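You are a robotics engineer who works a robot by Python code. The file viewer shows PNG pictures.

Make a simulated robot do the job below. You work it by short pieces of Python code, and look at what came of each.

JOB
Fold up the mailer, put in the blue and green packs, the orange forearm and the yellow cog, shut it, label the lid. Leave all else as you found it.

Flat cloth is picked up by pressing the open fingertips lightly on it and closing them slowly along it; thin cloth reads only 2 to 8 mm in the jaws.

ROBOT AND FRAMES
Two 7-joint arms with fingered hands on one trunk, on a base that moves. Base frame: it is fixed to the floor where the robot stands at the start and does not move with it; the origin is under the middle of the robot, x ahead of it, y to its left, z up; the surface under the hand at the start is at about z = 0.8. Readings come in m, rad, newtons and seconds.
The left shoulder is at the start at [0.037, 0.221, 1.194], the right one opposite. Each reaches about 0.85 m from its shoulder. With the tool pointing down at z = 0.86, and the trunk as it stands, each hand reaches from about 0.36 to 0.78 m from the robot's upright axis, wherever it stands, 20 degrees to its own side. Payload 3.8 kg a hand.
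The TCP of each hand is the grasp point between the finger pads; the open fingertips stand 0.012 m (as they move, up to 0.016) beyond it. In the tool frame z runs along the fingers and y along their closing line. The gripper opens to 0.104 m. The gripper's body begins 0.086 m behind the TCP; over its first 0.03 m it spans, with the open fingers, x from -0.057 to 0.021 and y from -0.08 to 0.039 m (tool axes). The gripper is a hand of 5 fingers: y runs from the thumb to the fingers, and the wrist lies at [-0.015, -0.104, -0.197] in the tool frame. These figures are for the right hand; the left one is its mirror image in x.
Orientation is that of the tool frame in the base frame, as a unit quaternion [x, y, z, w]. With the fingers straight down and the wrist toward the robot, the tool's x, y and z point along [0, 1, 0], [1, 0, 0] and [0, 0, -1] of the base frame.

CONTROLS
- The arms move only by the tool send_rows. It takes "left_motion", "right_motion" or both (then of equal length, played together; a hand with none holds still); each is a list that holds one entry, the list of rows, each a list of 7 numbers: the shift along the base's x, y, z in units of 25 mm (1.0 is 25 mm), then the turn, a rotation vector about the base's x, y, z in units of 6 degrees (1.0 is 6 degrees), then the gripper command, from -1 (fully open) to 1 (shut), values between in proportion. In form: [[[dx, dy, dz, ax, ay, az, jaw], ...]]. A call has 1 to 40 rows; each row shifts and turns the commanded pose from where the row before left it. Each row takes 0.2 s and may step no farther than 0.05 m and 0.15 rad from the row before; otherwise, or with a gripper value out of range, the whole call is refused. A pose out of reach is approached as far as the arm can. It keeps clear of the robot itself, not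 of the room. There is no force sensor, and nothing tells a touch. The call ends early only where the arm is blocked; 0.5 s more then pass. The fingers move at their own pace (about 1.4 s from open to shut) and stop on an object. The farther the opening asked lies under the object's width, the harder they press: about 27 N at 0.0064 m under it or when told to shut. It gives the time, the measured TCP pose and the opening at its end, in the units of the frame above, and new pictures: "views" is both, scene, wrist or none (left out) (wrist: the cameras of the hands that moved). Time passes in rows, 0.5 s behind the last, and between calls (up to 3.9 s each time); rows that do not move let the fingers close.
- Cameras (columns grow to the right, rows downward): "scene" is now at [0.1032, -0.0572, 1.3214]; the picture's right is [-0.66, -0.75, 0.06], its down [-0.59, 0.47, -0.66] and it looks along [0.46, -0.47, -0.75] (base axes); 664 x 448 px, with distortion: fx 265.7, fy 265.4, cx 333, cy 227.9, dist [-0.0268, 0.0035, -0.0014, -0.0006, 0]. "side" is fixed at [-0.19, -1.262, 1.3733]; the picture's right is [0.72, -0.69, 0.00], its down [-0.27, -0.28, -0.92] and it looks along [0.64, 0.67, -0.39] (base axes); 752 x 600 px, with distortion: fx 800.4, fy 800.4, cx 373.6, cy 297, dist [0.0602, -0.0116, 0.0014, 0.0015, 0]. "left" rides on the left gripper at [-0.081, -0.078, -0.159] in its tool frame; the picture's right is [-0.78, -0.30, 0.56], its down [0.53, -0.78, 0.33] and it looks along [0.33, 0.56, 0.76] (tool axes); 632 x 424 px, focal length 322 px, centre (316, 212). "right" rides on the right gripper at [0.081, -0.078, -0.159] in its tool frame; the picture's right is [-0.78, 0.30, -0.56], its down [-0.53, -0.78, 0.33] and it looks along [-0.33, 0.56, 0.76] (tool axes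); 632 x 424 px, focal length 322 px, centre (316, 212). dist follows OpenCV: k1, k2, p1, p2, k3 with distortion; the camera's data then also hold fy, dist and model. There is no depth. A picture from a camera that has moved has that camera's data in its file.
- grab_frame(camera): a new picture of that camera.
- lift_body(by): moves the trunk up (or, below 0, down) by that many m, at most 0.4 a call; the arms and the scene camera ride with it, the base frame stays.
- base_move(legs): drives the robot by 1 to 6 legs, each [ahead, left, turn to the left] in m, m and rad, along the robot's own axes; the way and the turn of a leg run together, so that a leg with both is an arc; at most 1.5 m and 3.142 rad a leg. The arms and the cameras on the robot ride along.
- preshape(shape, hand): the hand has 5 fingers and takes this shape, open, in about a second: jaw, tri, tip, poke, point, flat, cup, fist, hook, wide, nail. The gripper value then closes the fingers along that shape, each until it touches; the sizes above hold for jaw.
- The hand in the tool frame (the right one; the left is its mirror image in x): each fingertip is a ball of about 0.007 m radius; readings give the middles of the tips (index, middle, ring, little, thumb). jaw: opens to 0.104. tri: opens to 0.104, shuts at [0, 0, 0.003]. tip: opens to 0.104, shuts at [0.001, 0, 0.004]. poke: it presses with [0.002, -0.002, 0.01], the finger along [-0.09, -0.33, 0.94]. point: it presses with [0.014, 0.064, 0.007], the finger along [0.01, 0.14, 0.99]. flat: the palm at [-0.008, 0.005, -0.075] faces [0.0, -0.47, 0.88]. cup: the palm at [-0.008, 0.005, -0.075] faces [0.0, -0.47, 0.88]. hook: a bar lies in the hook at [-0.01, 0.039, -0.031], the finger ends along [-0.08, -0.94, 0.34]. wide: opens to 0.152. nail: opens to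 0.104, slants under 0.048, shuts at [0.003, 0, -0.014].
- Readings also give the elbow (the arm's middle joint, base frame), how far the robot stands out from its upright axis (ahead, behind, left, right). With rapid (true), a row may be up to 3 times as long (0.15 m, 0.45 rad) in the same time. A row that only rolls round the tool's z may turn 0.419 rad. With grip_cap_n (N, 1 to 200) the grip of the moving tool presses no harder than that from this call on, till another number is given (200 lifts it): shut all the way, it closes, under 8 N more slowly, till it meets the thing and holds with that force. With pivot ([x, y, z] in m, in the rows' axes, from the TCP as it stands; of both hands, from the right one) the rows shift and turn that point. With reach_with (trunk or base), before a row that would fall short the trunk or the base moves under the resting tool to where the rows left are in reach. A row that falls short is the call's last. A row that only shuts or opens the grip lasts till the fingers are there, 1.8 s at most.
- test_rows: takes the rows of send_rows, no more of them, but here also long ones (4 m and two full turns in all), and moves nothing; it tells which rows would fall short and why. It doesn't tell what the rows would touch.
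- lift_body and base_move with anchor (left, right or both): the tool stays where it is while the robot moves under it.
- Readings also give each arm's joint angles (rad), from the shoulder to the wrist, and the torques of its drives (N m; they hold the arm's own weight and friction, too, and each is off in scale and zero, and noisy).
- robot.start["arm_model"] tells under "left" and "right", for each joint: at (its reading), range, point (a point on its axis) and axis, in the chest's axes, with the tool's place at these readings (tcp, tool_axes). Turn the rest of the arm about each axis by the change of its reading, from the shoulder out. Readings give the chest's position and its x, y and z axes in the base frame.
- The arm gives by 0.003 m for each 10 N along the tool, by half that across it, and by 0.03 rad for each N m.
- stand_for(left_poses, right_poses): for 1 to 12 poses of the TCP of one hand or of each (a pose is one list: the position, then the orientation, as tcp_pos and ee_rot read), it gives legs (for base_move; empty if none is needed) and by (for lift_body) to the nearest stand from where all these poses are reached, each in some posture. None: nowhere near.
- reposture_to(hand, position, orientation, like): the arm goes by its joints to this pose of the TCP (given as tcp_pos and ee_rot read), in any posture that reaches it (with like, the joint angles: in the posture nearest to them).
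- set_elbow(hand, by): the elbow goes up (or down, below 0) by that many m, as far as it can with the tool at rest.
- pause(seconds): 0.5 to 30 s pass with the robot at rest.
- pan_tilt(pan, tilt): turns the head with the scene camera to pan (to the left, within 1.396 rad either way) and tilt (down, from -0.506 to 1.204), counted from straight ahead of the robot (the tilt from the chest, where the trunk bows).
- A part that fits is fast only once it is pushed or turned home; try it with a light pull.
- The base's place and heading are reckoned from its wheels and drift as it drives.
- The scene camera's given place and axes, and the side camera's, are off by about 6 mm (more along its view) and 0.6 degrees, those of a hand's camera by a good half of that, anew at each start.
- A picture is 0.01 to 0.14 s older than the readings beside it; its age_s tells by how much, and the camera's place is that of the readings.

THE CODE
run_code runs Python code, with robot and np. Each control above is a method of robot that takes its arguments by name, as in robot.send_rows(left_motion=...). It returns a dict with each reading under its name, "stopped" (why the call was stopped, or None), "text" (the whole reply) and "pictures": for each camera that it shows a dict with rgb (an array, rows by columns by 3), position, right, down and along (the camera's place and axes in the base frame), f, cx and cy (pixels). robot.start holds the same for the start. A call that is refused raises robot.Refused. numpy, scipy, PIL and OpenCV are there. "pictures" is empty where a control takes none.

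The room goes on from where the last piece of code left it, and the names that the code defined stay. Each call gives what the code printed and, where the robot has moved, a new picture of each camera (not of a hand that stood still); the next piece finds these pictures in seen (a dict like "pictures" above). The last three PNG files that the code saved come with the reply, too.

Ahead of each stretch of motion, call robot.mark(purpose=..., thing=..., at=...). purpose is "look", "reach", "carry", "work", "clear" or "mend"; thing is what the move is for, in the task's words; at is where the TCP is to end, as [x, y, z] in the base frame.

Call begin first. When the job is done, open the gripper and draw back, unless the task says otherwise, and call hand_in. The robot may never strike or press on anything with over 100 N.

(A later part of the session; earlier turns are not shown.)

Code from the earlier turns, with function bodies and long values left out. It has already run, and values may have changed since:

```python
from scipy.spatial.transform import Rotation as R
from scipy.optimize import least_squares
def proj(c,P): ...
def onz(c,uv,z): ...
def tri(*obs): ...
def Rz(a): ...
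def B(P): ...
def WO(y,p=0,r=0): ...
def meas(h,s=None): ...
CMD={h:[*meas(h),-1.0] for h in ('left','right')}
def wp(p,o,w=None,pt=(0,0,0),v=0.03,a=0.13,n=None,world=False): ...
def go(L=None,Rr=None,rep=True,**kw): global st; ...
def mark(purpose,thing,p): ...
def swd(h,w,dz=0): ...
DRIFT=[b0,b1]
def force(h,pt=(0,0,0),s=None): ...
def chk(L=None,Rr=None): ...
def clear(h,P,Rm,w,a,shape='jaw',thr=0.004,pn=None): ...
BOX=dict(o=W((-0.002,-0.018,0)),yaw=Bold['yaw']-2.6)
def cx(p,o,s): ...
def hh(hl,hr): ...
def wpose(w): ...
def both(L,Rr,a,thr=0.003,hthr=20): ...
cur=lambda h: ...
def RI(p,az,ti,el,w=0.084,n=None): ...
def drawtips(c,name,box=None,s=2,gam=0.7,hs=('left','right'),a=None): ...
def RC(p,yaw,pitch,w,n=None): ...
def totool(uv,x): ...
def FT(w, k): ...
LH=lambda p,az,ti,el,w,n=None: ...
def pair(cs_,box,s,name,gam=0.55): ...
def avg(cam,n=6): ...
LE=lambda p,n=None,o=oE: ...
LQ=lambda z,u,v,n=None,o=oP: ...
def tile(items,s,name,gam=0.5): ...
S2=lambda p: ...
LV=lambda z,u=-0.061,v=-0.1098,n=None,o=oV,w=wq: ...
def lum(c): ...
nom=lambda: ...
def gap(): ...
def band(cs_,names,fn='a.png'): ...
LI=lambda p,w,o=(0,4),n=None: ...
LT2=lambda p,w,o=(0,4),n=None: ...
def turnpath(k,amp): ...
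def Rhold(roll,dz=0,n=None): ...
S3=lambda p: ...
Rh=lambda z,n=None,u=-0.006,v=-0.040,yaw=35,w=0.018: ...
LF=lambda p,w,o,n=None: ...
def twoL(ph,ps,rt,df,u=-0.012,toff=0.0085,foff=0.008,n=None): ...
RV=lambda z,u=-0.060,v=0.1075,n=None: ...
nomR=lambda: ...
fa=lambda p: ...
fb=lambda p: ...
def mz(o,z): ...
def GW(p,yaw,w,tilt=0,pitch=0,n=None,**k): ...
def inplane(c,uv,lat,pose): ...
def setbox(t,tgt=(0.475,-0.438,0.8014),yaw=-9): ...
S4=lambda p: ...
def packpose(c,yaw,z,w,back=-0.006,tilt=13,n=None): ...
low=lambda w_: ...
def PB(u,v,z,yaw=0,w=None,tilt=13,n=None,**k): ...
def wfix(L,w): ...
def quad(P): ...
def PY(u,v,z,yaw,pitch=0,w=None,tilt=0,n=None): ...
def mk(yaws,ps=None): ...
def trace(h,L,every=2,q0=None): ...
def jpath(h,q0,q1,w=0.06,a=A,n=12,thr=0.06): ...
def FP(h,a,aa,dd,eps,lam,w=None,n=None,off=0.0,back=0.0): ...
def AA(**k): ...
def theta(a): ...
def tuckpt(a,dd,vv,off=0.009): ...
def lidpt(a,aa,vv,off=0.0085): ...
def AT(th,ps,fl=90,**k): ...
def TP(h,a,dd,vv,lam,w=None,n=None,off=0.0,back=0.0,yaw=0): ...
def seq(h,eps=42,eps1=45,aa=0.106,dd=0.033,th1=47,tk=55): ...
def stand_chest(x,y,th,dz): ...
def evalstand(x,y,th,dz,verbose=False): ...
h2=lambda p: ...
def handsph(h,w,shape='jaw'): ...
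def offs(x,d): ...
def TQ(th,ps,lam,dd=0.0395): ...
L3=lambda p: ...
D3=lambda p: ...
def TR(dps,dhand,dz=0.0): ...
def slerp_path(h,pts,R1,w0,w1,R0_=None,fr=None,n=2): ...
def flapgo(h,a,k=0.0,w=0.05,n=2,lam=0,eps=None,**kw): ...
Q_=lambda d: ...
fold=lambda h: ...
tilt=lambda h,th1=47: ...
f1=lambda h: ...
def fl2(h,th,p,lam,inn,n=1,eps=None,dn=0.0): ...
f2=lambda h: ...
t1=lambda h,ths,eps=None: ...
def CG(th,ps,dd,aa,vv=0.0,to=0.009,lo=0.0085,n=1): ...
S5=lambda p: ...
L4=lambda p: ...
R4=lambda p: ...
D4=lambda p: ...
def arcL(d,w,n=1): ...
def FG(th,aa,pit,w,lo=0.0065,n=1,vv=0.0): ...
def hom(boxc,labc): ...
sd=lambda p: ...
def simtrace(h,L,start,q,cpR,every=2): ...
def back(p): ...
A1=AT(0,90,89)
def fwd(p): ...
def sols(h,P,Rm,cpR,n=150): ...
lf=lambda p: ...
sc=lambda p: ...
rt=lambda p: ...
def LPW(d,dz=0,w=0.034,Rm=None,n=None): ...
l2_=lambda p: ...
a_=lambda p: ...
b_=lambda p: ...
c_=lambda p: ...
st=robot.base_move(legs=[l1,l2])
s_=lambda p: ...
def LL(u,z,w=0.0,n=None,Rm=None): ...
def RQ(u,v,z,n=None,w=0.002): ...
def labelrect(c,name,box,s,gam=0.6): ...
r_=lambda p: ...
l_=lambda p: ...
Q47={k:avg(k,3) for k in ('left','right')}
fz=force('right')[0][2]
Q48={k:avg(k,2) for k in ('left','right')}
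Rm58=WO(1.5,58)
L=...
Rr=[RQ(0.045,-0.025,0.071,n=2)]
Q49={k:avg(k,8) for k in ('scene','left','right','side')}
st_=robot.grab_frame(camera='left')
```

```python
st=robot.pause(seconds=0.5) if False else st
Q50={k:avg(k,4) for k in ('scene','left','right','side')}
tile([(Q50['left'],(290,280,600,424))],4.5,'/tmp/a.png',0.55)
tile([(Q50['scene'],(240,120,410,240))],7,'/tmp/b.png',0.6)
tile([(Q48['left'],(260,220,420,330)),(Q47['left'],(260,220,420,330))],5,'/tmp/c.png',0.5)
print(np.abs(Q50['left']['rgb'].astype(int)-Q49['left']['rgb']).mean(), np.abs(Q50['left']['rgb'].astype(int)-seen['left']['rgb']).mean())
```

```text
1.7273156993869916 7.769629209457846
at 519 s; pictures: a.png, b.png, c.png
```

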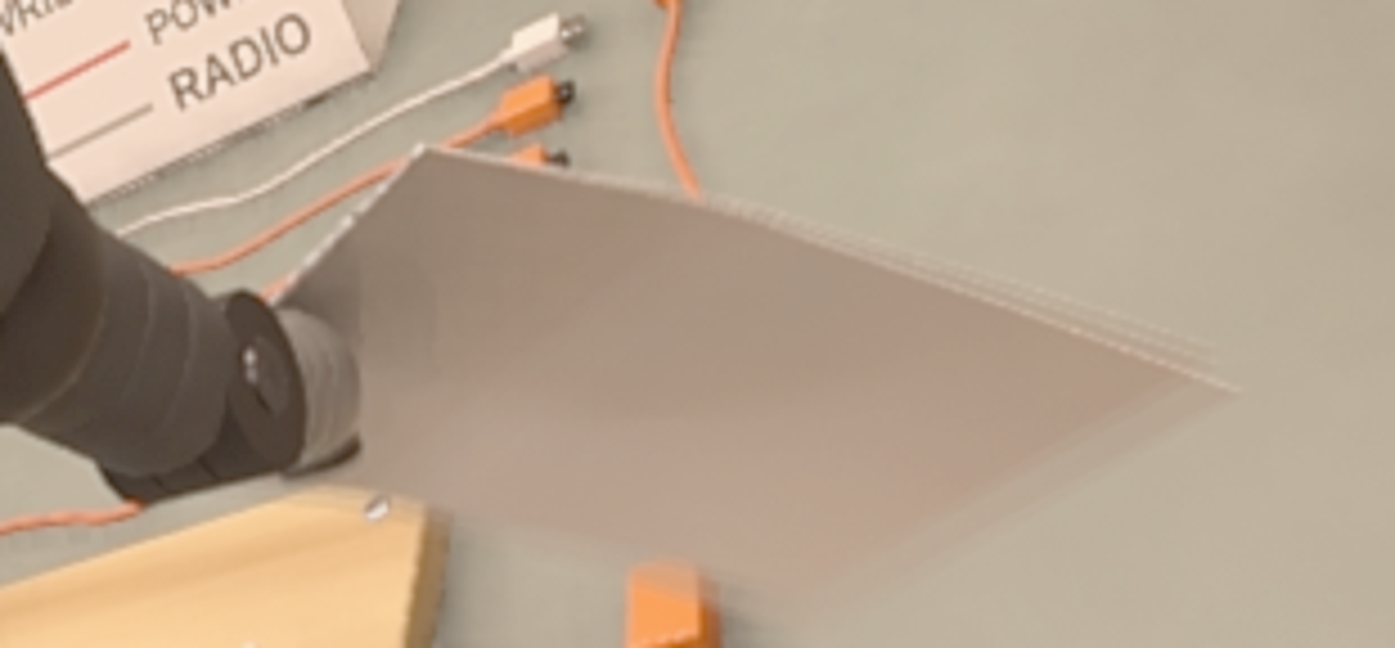

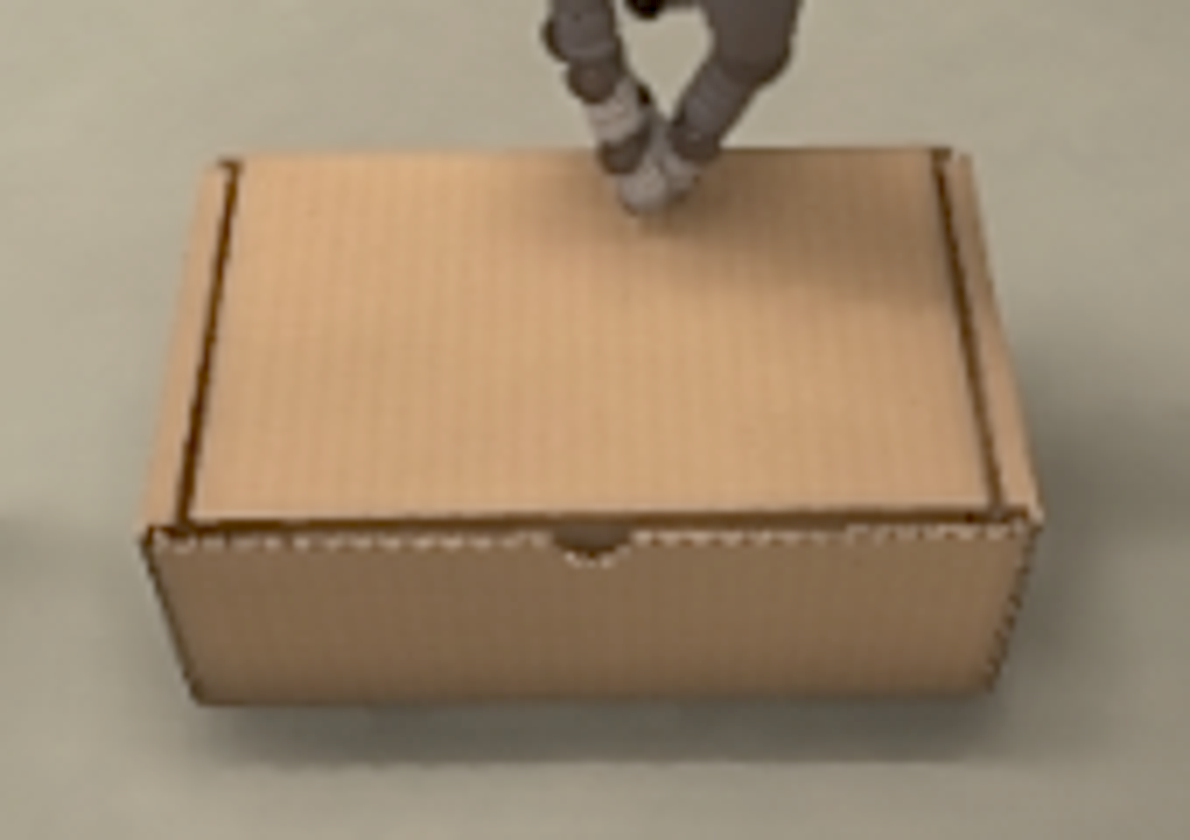

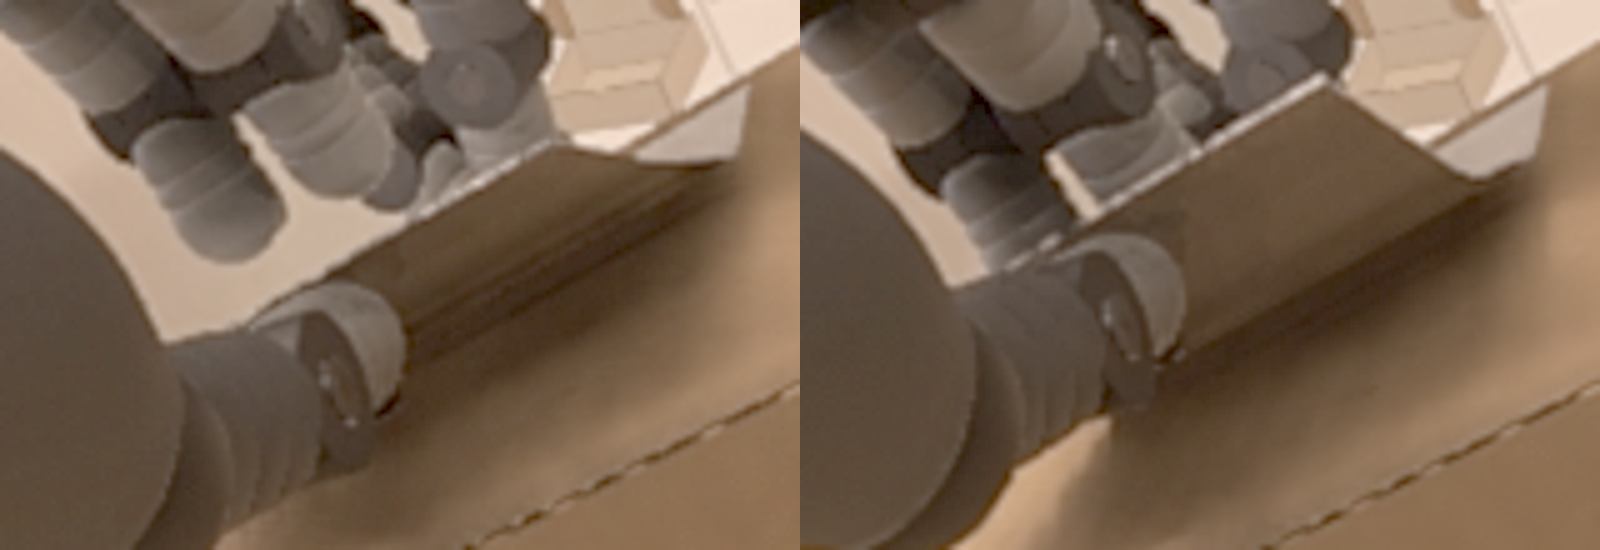

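```python
P_,R_,_=CMD['left']
def same(h,w,n=1): return wp(CMD[h][0],CMD[h][1],w,world=True,n=n)
mark('mend','label',same('left',0.006))
L=[same('left',0.006,n=7),1]
Rr=[RQ(0.045,-0.025,0.095,n=2),RQ(0.03,-0.115,0.14,n=5)]
go(L,Rr,views='none',grip_cap_n=5)
go([same('left',0.0008),1],views='none')
Q51={k:avg(k,2) for k in ('scene','left','right','side')}
tile([(Q51['left'],(260,180,560,424))],4,'/tmp/a.png',0.55)
tile([(Q51['scene'],(110,60,260,180))],8,'/tmp/b.png',0.55)
tile([(Q51['side'],(170,160,310,290))],8,'/tmp/c.png',0.55)
```

```text
left tcp [0.0015 0.2591 0.199 ] err mm [ 1.5 -0.9 -1. ] deg 0.3 w 0.0538 
   index [0.0181 0.2496 0.2115] thumb [-0.0233  0.2584  0.1648] elbow [-0.43  0.53  0.27] 
   q [0.433, 1.401, -0.539, 2.388, -0.283, -0.974, 1.604] tau [7.3, 8.47, 7.42, 2.49, -0.93, 0.05, 0.22]
right tcp [ 0.0289 -0.1147  0.1519] err mm [-0.9  0.6  1.4] deg 0.2 w 0.0 
   index [ 0.0222 -0.1078  0.1472] thumb [ 0.0272 -0.118   0.1494] elbow [-0.29 -0.36  0.26] 
   q [1.361, 0.604, -0.949, 1.386, 1.522, -1.299, -0.531] tau [17.68, 0.95, 5.2, 1.48, 0.5, 0.86, 0.07]
left tcp [0.0015 0.2591 0.1988] err mm [ 1.5 -0.9 -1.2] deg 0.4 w 0.003 
   index [0.0015 0.2508 0.1953] thumb [-0.0077  0.258   0.1849] elbow [-0.43  0.53  0.27] 
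   q [0.433, 1.401, -0.541, 2.388, -0.283, -0.974, 1.604] tau [6.59, 8.44, 7.41, 2.21, -0.88, 0.03, 0.25]
at 527 s; pictures: scene, right, left, side, a.png, b.png, c.png
```

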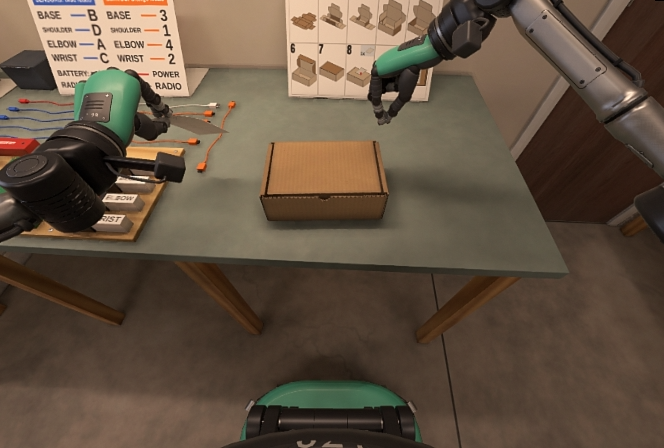

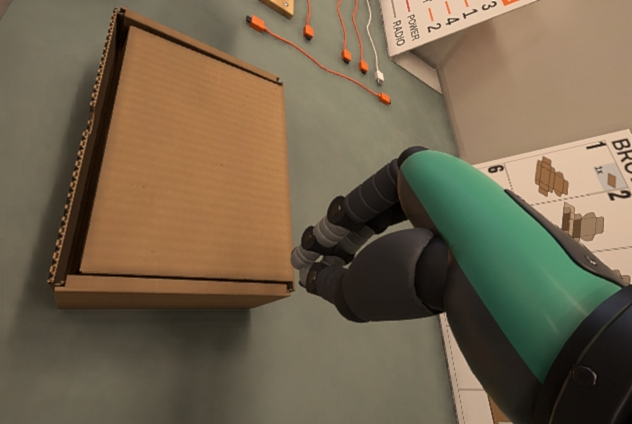

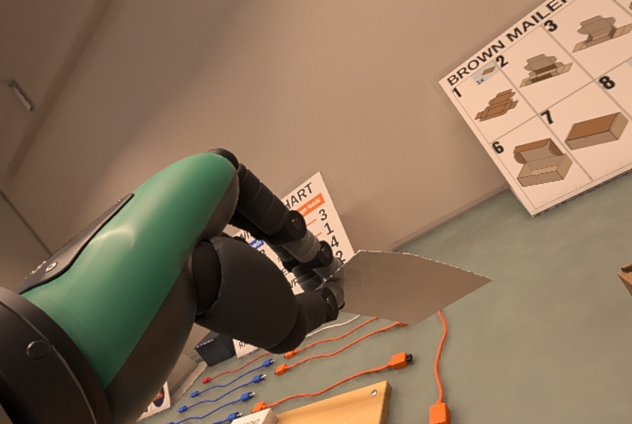

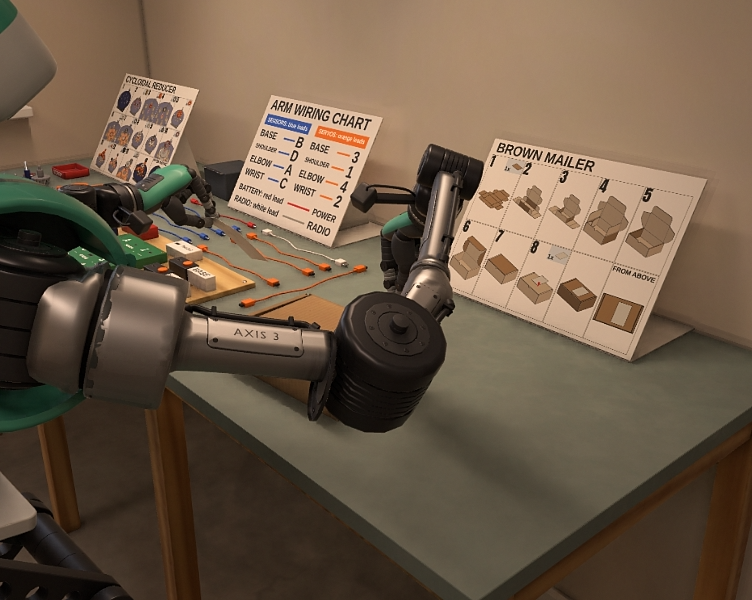

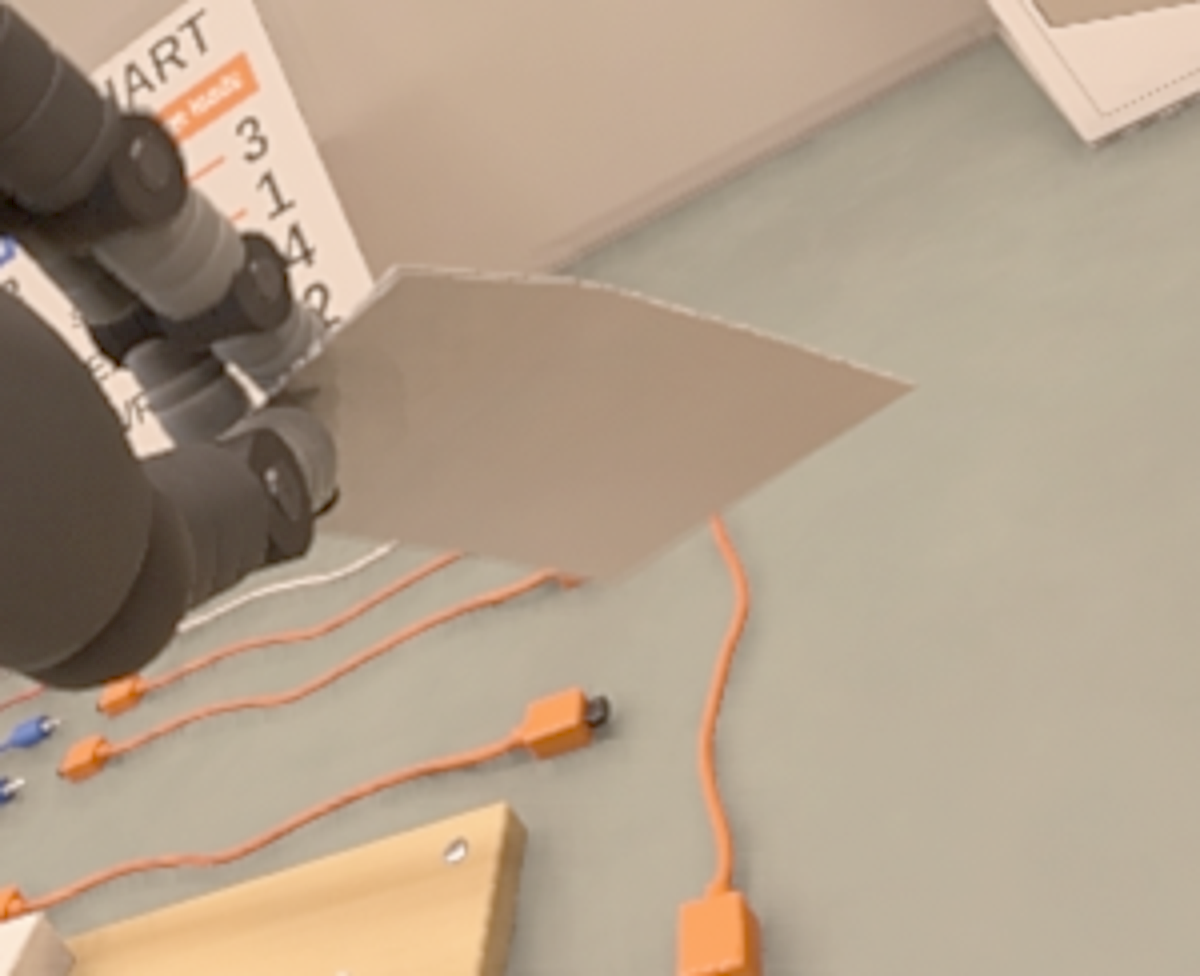

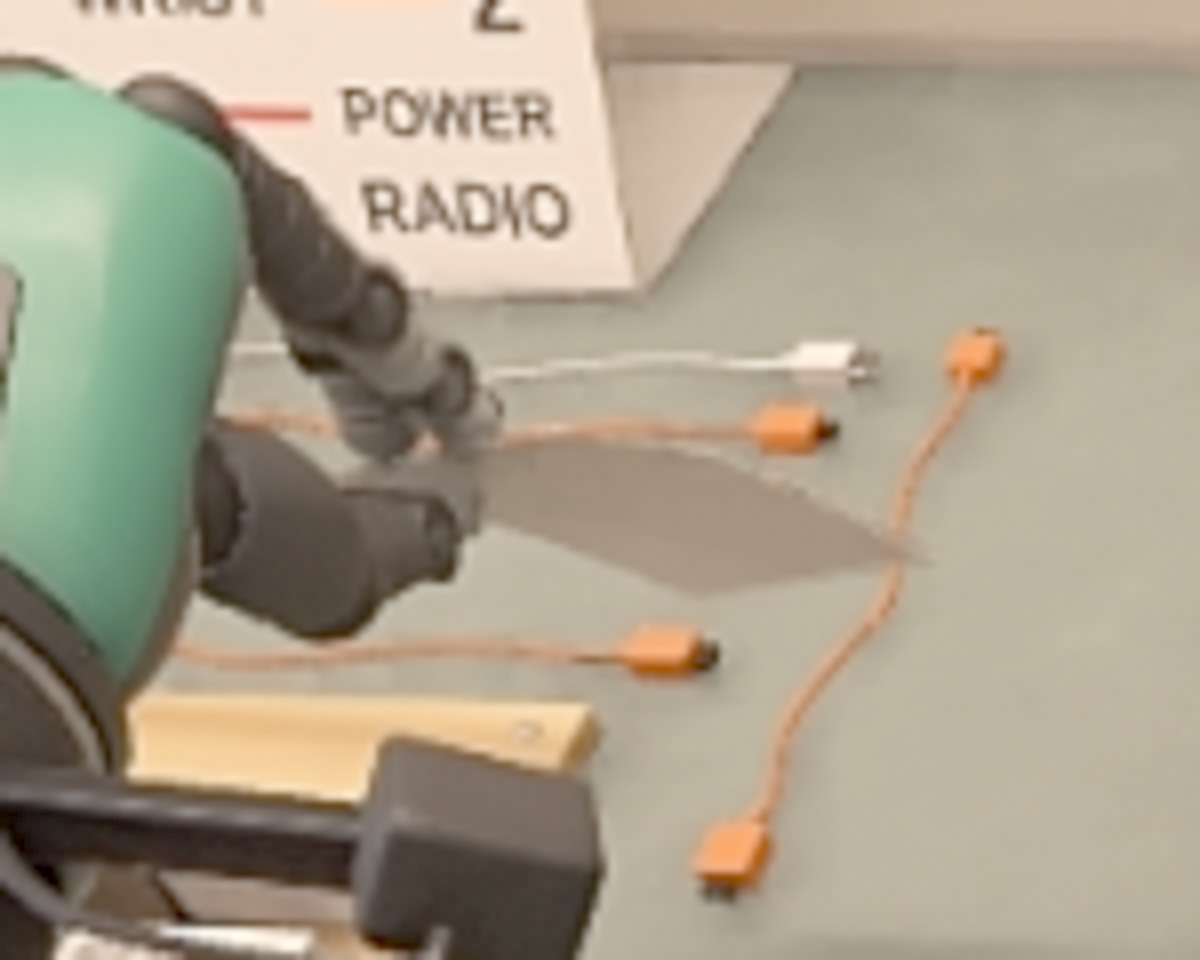

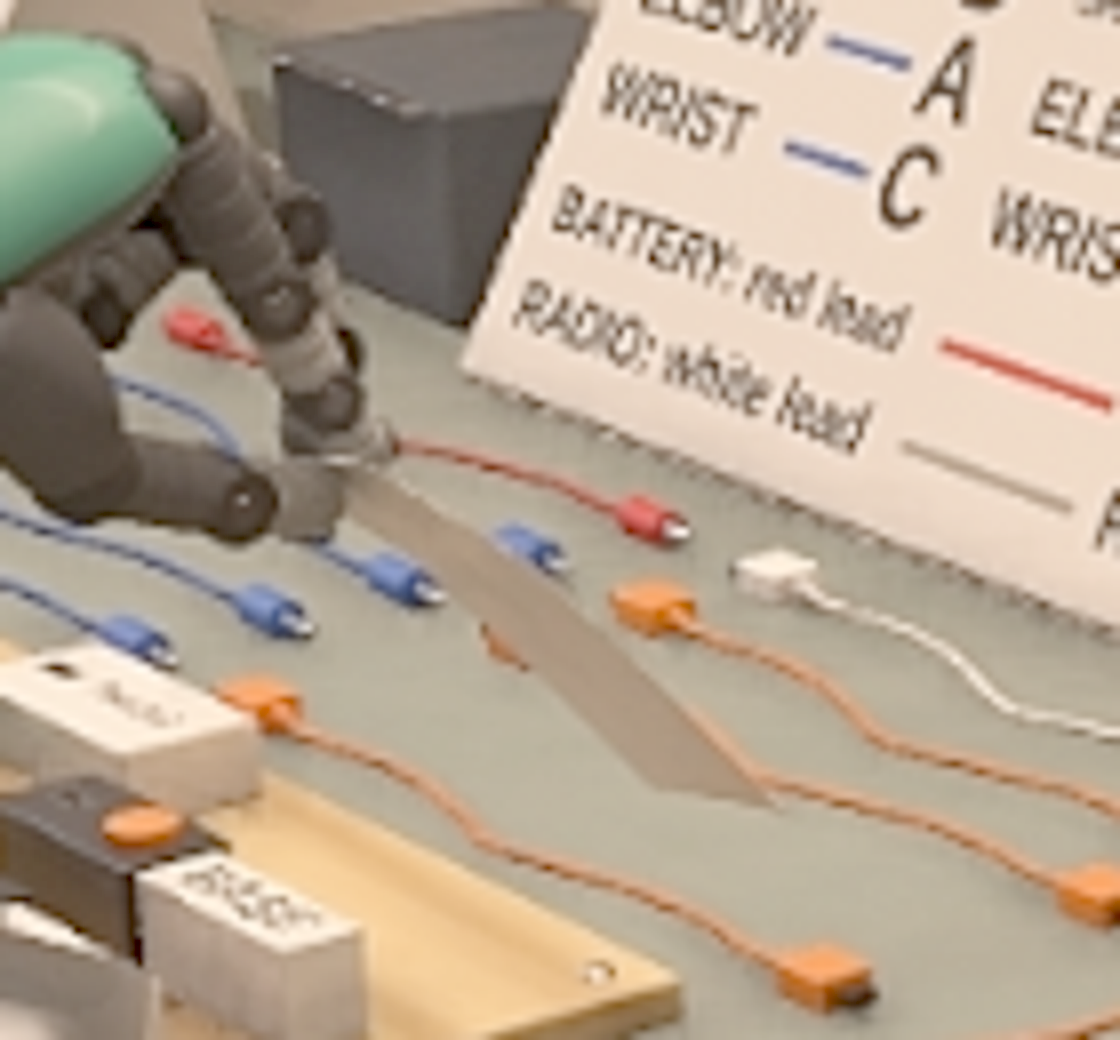

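```python
tile([(Q51['right'],(30,0,330,330))],3.5,'/tmp/a.png',0.7)
# side camera drift from two plugs and the board corner
cR,cS,cC=Q51['right'],Q51['side'],Q51['scene']
pairs=[((256,22),(247.5,302.5),0.808),((386,98),(361,268.5),0.808)]
Aa=np.array([onz(cR,a,z) for a,b,z in pairs]); Bb=np.array([onz(cS,b,z) for a,b,z in pairs]); print(Aa,Bb,Aa-Bb)
print([onz(cC,cx(p,(110,60),8),0.808) for p in ((733,855),(975,355))])
P_,R_=meas('left')
l_=lambda p:(Q51['left'],cx(p,(260,180),4)); s_=lambda p:(Q51['scene'],cx(p,(110,60),8)); d_=lambda p:(Q51['side'],cx(p,(170,160),8))
SEG=0.038; HW=0.038
def labpts(p,P0_,R0_):
    """label frame: x across (left +), y normal (print side), z along; origin in the middle of the near edge"""
    Rm=R0_@R.from_rotvec(p[3:6]).as_matrix(); o=P0_+R0_@p[:3]; out={}
    ang=0; c=o.copy()
    for i in range(4):
        out[(i,'L')]=c+Rm@[HW,0,0]; out[(i,'R')]=c-Rm@[HW,0,0]
        if i in (1,2): ang+=p[5+i]
        c=c+Rm@[0,-SEG*np.sin(ang),SEG*np.cos(ang)]
    return out,o,Rm
obs=[((0,'R'),l_((398,265))),((1,'R'),l_((600,283))),((3,'R'),l_((918,385))),((3,'L'),l_((603,582))),((3,'R'),s_((933,562))),((3,'L'),s_((705,597))),((1,'R'),s_((700,455))),((3,'R'),d_((778,808))),((3,'L'),d_((655,787)))]
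off=(Aa-Bb).mean(0)
def f(p):
    X,o,Rm=labpts(p,P_,R_); r=[]
    for k,(c,uv) in obs: r+=list((proj(c,X[k]-(off if c is Q51['side'] else 0))-np.array(uv))*(0.4 if c is Q51['side'] else 1))
    return np.r_[r,(p[7]-0.07)*10]
s_fit=least_squares(f,[0,0,-0.008,0,-0.5,0,0.25,0.07],x_scale=[.01,.01,.01,.1,.1,.1,.1,.1]); p=s_fit.x
X,o,Rm=labpts(p,P_,R_); print(p[:3],np.degrees(p[3:]).round(1),np.linalg.norm(s_fit.fun[:-1].reshape(-1,2),axis=1).round(1))
print('tips in label frame',((P_+np.array(st['left_fingertips'])@R_.T-o)@Rm).round(4)[[0,1,4]])
```

```text
[[ 0.5654 -0.164   0.808 ]
 [ 0.8338 -0.1796  0.808 ]] [[ 0.5632 -0.1574  0.808 ]
 [ 0.8303 -0.1701  0.808 ]] [[ 0.0022 -0.0066  0.    ]
 [ 0.0036 -0.0095  0.    ]]
[array([ 0.569 , -0.1629,  0.808 ]), array([ 0.8335, -0.1801,  0.808 ])]
[ 0.0006 -0.0083 -0.004 ] [  1.8 -21.3  -0.8   9.    4.3] [1.  1.2 0.5 1.4 1.3 1.3 1.3 0.7 0.9]
tips in label frame [[-0.0062  0.0058  0.0088]
 [ 0.0099  0.0057  0.002 ]
 [ 0.0007 -0.0081  0.0063]]
at 527 s; pictures: a.png
```

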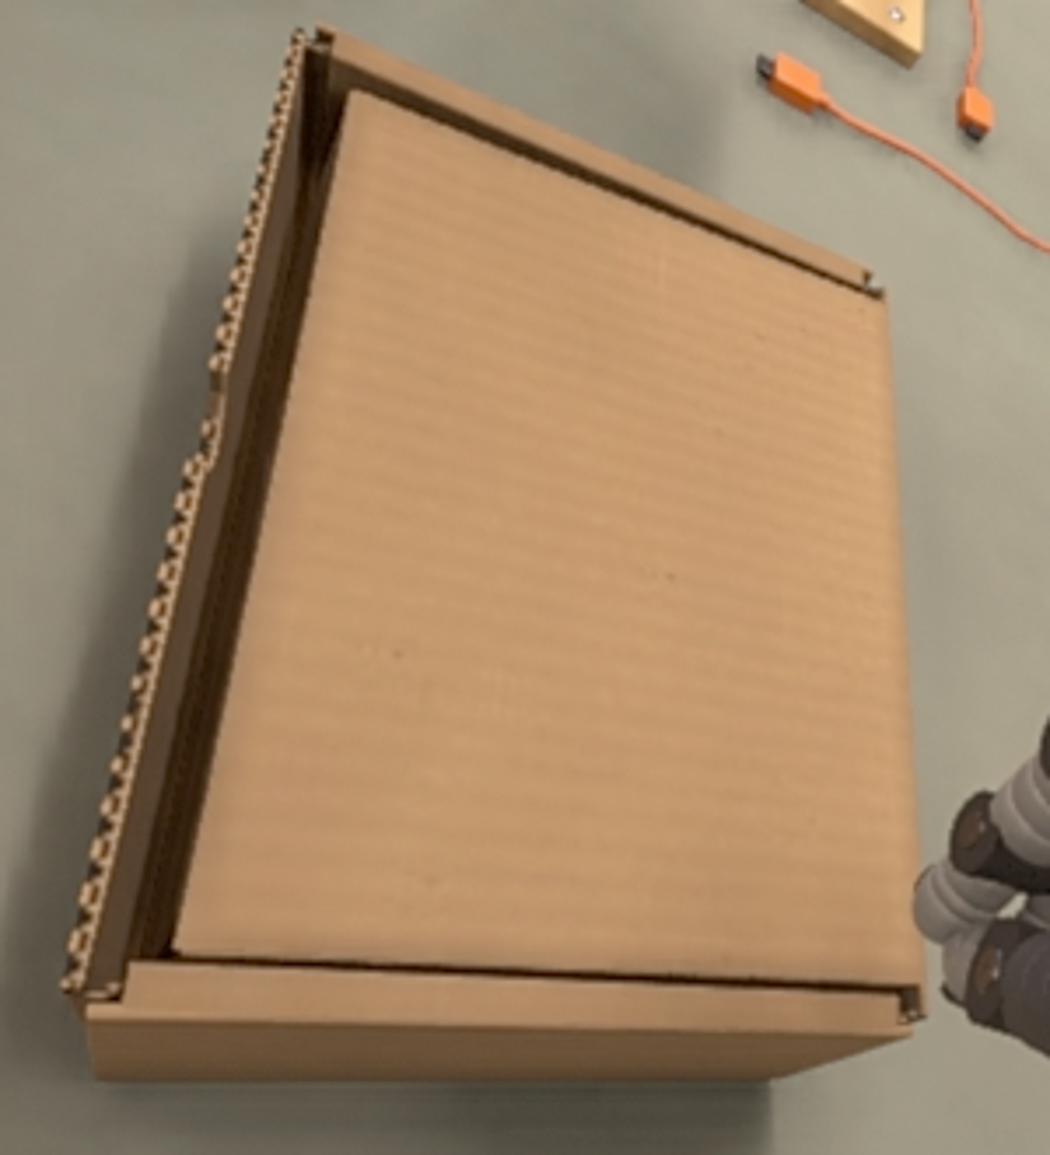

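```python
DRIFT[1]=DRIFT[1]+np.r_[off[:2],0]
r_=lambda p:(Q51['right'],cx(p,(30,0),3.5)); s_=lambda p:(Q50['scene'],cx(p,(240,120),7))
LD={}
for nm_,o_ in dict(FL=[r_((350,90)),s_((193,520))],FR=[r_((173,948)),s_((990,510))],BR=[r_((920,985)),s_((933,149))],BL=[r_((884,298)),s_((240,158))]).items():
    LD[nm_],res=tri(*o_); print(nm_,LD[nm_],B(LD[nm_]),res)
ev=(LD['FL']+LD['BL']-LD['FR']-LD['BR'])/2; eu=(LD['BL']+LD['BR']-LD['FL']-LD['FR'])/2; LC=sum(LD[k] for k in ('FL','FR','BL','BR'))/4
print(np.degrees(np.arctan2(-ev[0],ev[1])),np.degrees(np.arctan2(eu[1],eu[0])),np.linalg.norm(ev),np.linalg.norm(eu),LC)
BOX['yaw']=float(np.degrees(np.arctan2(-ev[0],ev[1]))); BOX['o']=np.r_[(LC-Rz(BOX['yaw'])@[0.0065,0,0])[:2],0.8014]
print(BOX)
labelrect(Q51['right'],'/tmp/a.png',(30,0,330,330),3)
LABp=p.copy()
print(st['left_fingertips'],st['left_grip_width'])
```

```text
FL [ 0.4205 -0.3514  0.8751] [-0.073   0.1085  0.0737] [0.2, 0.1]
FR [ 0.4225 -0.5593  0.8757] [-0.0839 -0.0991  0.0743] [3.5, 0.9]
BR [ 0.5633 -0.5582  0.8823] [ 0.0567 -0.1067  0.0809] [1.4, 0.5]
BL [ 0.5622 -0.3484  0.8806] [0.0687 0.1027 0.0792] [0.1, 0.0]
0.4171619518283993 0.8309634282958536 0.20883079532486315 0.14142999333111825 [ 0.4921 -0.4543  0.8785]
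{'o': array([ 0.4856, -0.4544,  0.8014]), 'yaw': 0.4171619518283993}
[[-0.0083, -0.0027, 0.0022], [0.0092, -0.0029, 0.0017], [0.025, -0.0051, -0.0638], [0.0368, -0.0061, -0.0692], [-0.0011, -0.0166, 0.0019]] 0.003
at 527 s; pictures: a.png
```

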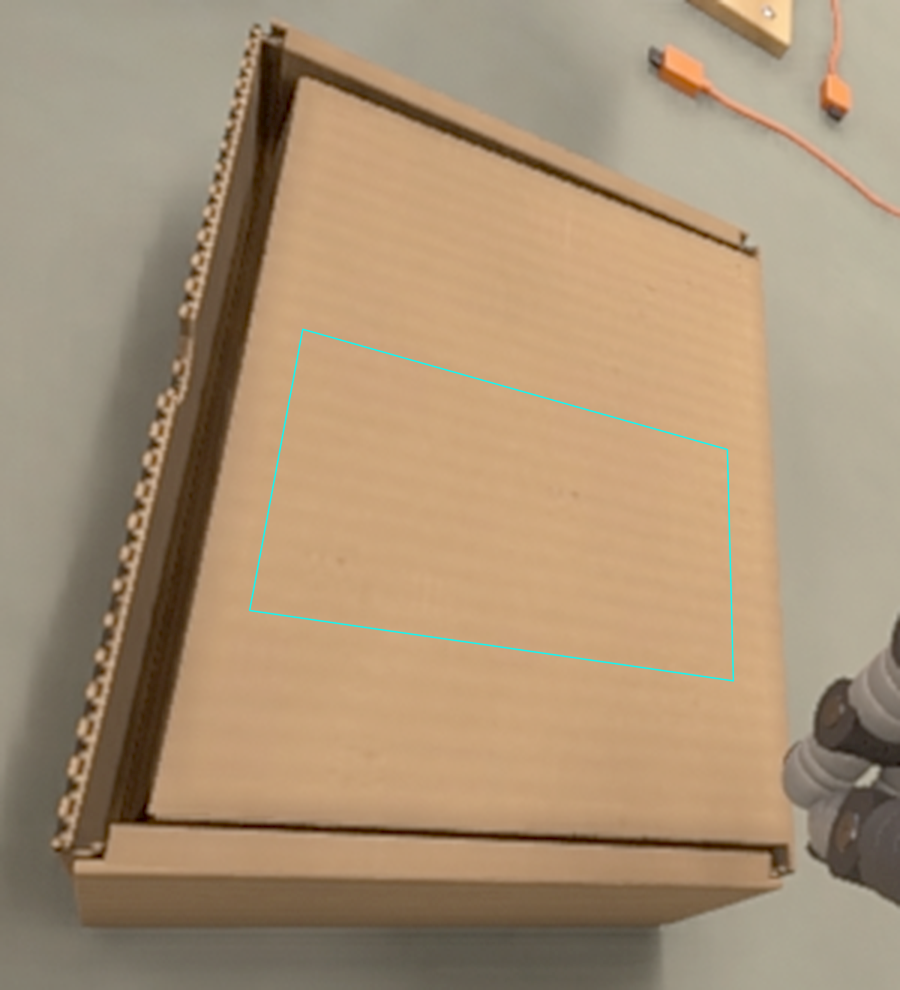

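```python
RLT=R.from_rotvec(LABp[3:6]).as_matrix(); TB=(-0.001,-0.0166,0.002)
VB=-0.019
def LB_(u,z,phi,w=0.0008,n=None,v=None,yaw=0): return wp((u,VB if v is None else v,z),WO(yaw,90-phi)@RLT.T,w,pt=TB,n=n)
RR=WO(80,0)
def RQ(u,v,z,n=None,w=0.028): return wp((u,v,z),RR,w,pt=(0,0,0.0105),n=n)
Lc=[LB_(-0.015,0.175,32,v=0.14,n=4,yaw=-8),LB_(-0.026,0.162,27,v=0.03,n=4,yaw=-2),LB_(-0.028,0.152,25,n=3)]
Ld=[LB_(-0.028,0.134,25,n=2),LB_(-0.040,0.110,30,n=3),LB_(-0.044,0.089,35,n=3)]
Lp=[LB_(-0.0465,0.089,55,w=0.018,n=4),LB_(-0.049,0.089,75,w=0.018,n=4),LB_(-0.08,0.095,75,w=0.018,n=2)]
trace('left',Lc+Ld+Lp,3)
wr=RQ(0.044,-0.0195,0.076)
trace('right',[RQ(0.04,-0.11,0.135),wr],3)
for w_ in Ld[-1:]+Lp:
    P1,R1,_=wpose(w_); P1=P1+R1@[0,-0.0083*(w_['j']>0.95),0]
    print(hh((P1,R1,wpose(w_)[2]),wpose(wr)),clear('left',P1,R1,wpose(w_)[2],A1,thr=0.008))
chk(Lc+Ld+Lp,[RQ(0.04,-0.11,0.135),10,wr])
```

```text
0 [ 0.46  1.22 -0.6   2.4  -0.39 -1.08  1.44] 0.0001 elbow [0.06 0.03 1.03]
3 [ 0.58  0.77 -0.9   2.31 -0.82 -1.29  1.14] 0.0 elbow [ 0.11 -0.05  0.93]
6 [ 0.63  0.43 -1.07  2.11 -1.09 -1.44  1.08] 0.0 elbow [ 0.14 -0.14  0.89]
9 [ 0.67  0.22 -1.17  1.9  -1.25 -1.52  1.11] 0.0 elbow [ 0.15 -0.21  0.88]
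12 [ 0.66  0.17 -1.21  1.8  -1.3  -1.54  1.17] 0.0001 elbow [ 0.15 -0.22  0.88]
15 [ 0.62  0.17 -1.21  1.82 -1.25 -1.55  1.14] 0.0001 elbow [ 0.14 -0.22  0.87]
18 [ 0.59  0.16 -1.19  1.82 -1.19 -1.55  1.11] 0.0001 elbow [ 0.13 -0.22  0.87]
21 [ 0.59  0.09 -1.08  1.88 -0.95 -1.59  0.87] 0.0 elbow [ 0.13 -0.24  0.87]
24 [ 0.62 -0.   -0.95  1.88 -0.74 -1.69  0.66] 0.0 elbow [ 0.14 -0.27  0.88]
27 [ 0.63 -0.07 -0.89  1.88 -0.64 -1.8   0.54] 0.0 elbow [ 0.14 -0.29  0.88]
end [ 0.61 -0.06 -0.91  1.93 -0.66 -1.84  0.53] 0.0
0 [ 1.37  0.59 -0.95  1.35  1.56 -1.34 -0.63] 0.0 elbow [ 0.23 -0.83  1.05]
3 [ 1.37  0.5  -0.98  1.26  1.59 -1.39 -0.79] 0.0 elbow [ 0.25 -0.8   1.05]
6 [ 1.34  0.35 -1.05  1.18  1.51 -1.28 -0.75] 0.0 elbow [ 0.26 -0.76  1.04]
end [ 1.34  0.35 -1.05  1.18  1.51 -1.28 -0.75] 0.0
(50, 'index', 'thumb') {('F', 'thumb'): 3, ('lid', 'thumb'): 2, ('lid', 'thumb_tip'): 4, ('tuck', 'thumb'): 3}
(27, 'index', 'thumb') {('lid', 'thumb'): 7, ('lid', 'thumb_tip'): 4}
(17, 'index', 'thumb') {('lid', 'thumb_tip'): 4}
(32, 'palm0', 'cam') {}
29 rows: ok
at 529 s; pictures: scene, side
```

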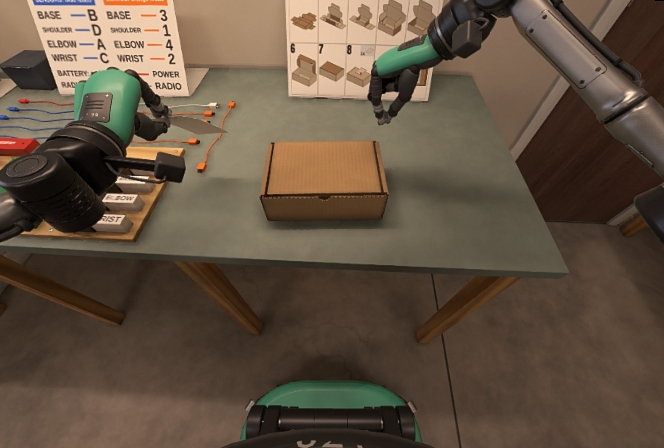

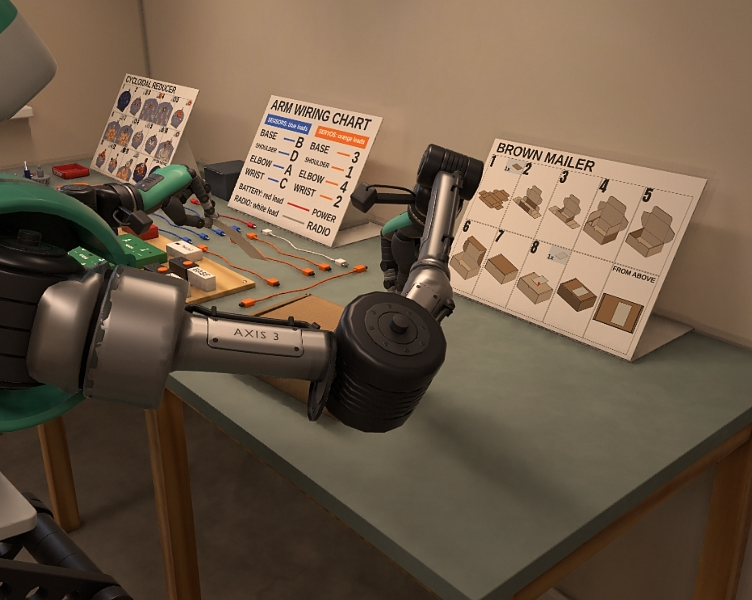

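```python
Rr=[RQ(0.04,-0.11,0.135,n=6)]
both(Lc,Rr,A1,hthr=30)
mark('mend','label',Lc[-1])
go(Lc,Rr,views='none')
Q52={k:avg(k,2) for k in ('scene','left','right')}
labelrect(Q52['right'],'/tmp/b.png',(0,0,420,400),2.8)
labelrect(Q52['left'],'/tmp/c.png',(260,150,620,424),3.3)
print(st['left_fingertips'])
```

```text
left tcp [-0.0251 -0.0212  0.1673] err mm [-1.6 -2.1 -0.8] deg 0.4 w 0.0023 
   index [-0.0237 -0.0264  0.161 ] thumb [-0.0296 -0.0212  0.1512] elbow [-0.33  0.23  0.08] 
   q [0.686, 0.159, -1.201, 1.829, -1.278, -1.553, 1.122] tau [9.56, -3.73, 4.67, 6.16, -0.88, 0.48, 0.22]
right tcp [ 0.04   -0.1087  0.1477] err mm [-0.   1.3  2.2] deg 0.2 w 0.0262 
   index [ 0.0348 -0.0871  0.1433] thumb [ 0.0367 -0.1308  0.1449] elbow [-0.25 -0.36  0.26] 
   q [1.388, 0.534, -0.951, 1.276, 1.609, -1.429, -0.796] tau [17.95, 1.23, 5.02, 1.3, 0.67, 0.67, 0.05]
[[-0.0063, -0.0052, 0.0015], [0.009, -0.0041, 0.0028], [0.025, -0.0051, -0.0638], [0.0368, -0.0061, -0.0692], [-0.0011, -0.0166, 0.0019]]
at 532 s; pictures: scene, right, left, side, b.png, c.png
```

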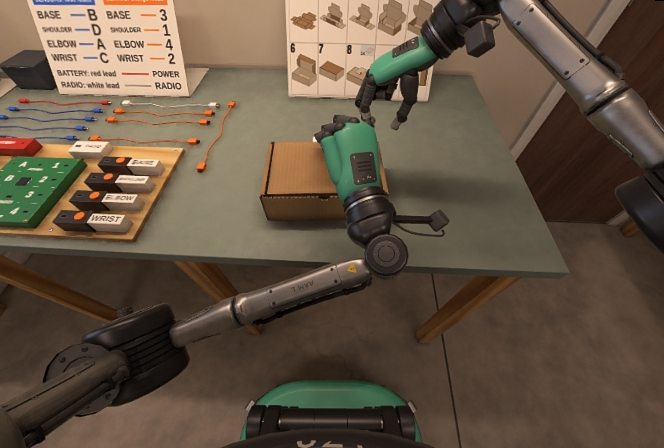

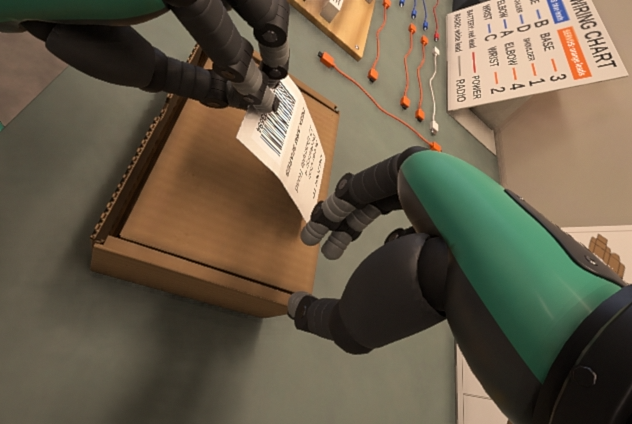

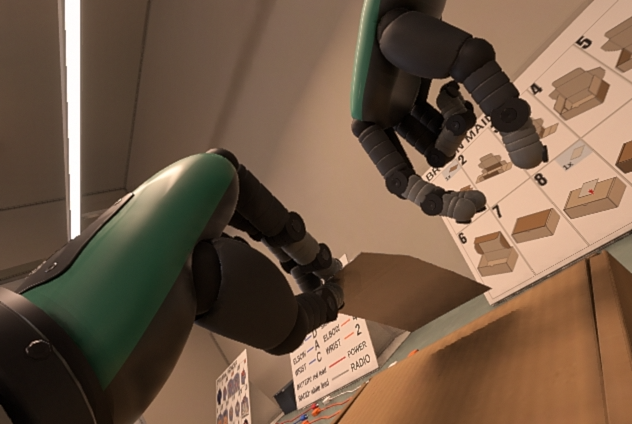

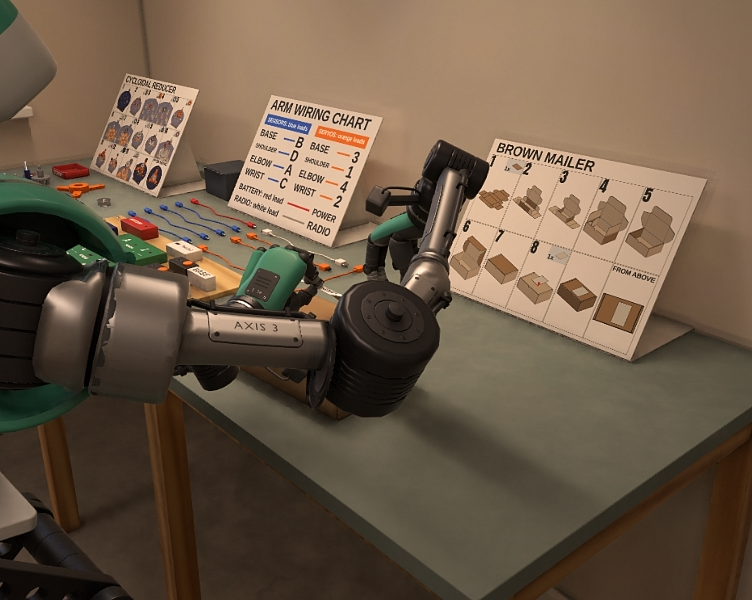

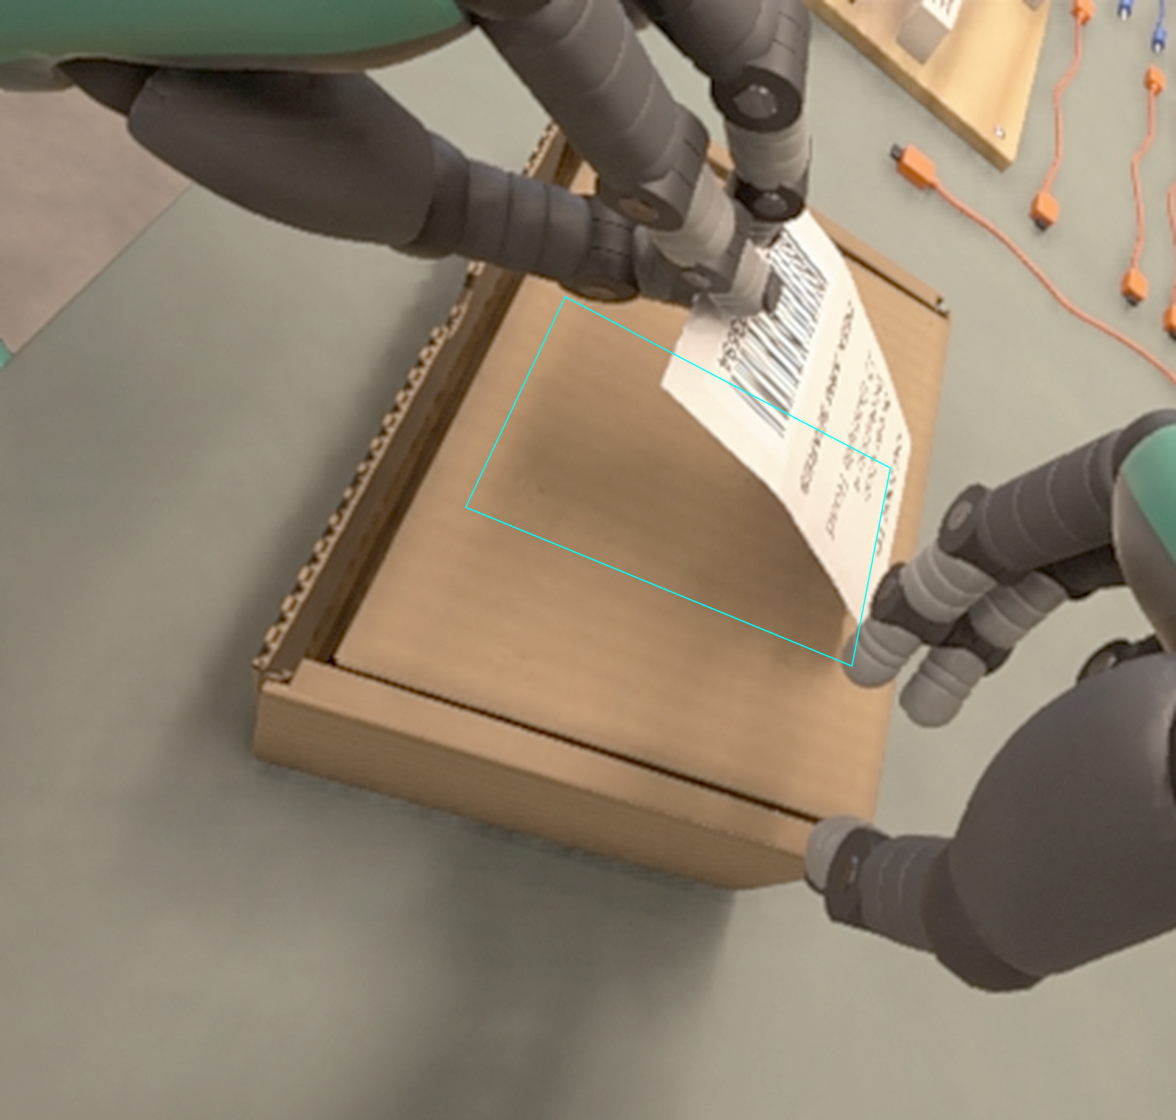

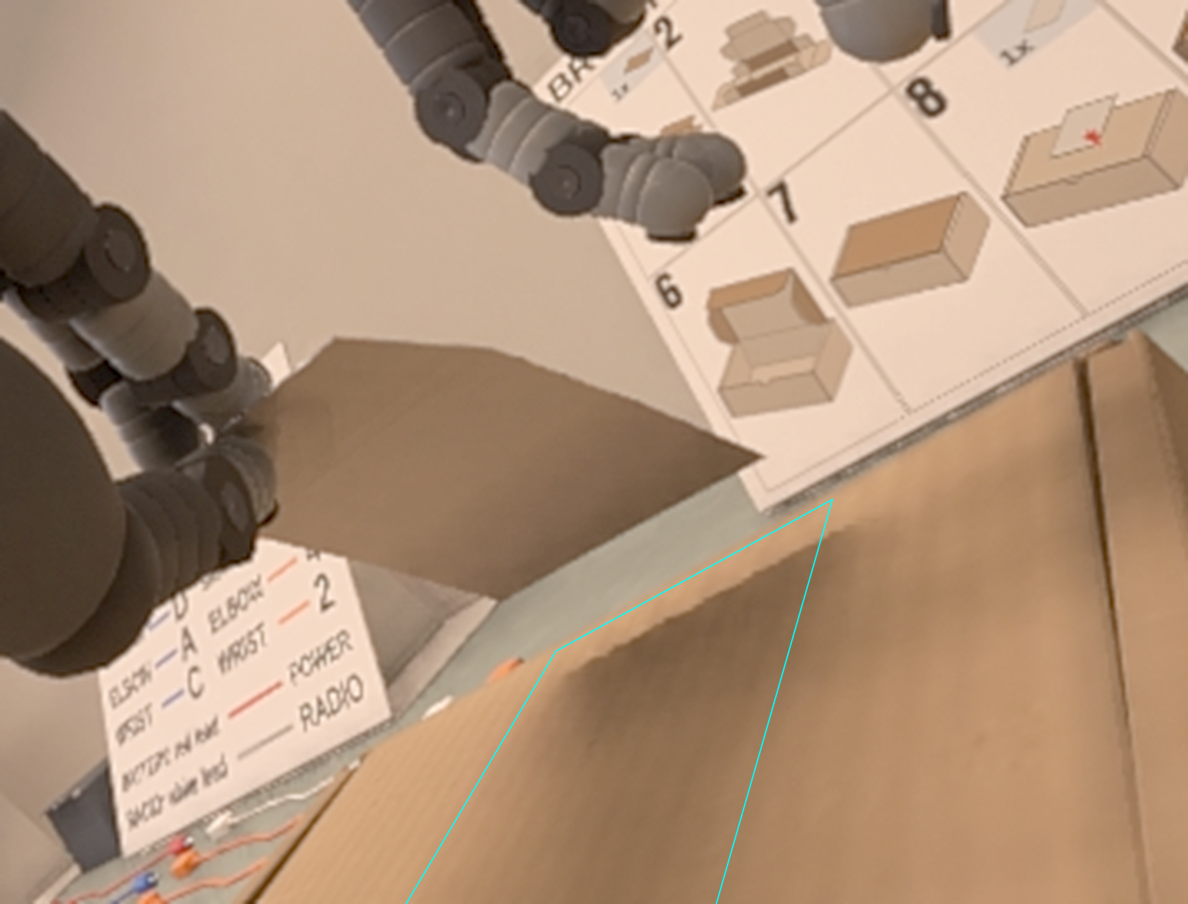

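```python
r_=lambda p:(Q52['right'],cx(p,(0,0),2.8)); l_=lambda p:(Q52['left'],cx(p,(260,150),3.3))
for nm_,o_ in dict(farR=[r_((866,640)),l_((767,457))],farL=[r_((911,437)),l_((502,601))],nearR=[r_((661,386)),l_((335,337))],kink=[r_((778,495)),l_((500,349))]).items():
    X,res=tri(*o_); print(nm_,B(X),res)
for nm_,p_,z in (('FR',(332,660),0.0745),('BL',(948,315),0.079),('BR',(872,835),0.079)): print(nm_,B(onz(*r_(p_),0.8014+z)))
print(B(onz(*l_((1075,365)),0.8014+0.079)))
```

```text
farR [ 0.0589 -0.0556  0.093 ] [0.3, 0.4]
farL [0.0601 0.0205 0.0958] [0.6, 0.7]
nearR [-0.0319 -0.0578  0.1569] [0.7, 0.7]
kink [ 0.0034 -0.0575  0.141 ] [0.2, 0.2]
FR [-0.0641 -0.1059  0.0745]
BL [0.0761 0.1044 0.079 ]
BR [ 0.0804 -0.1056  0.079 ]
[ 0.0652 -0.106   0.079 ]
at 532 s; pictures: none, as the robot has not moved
```

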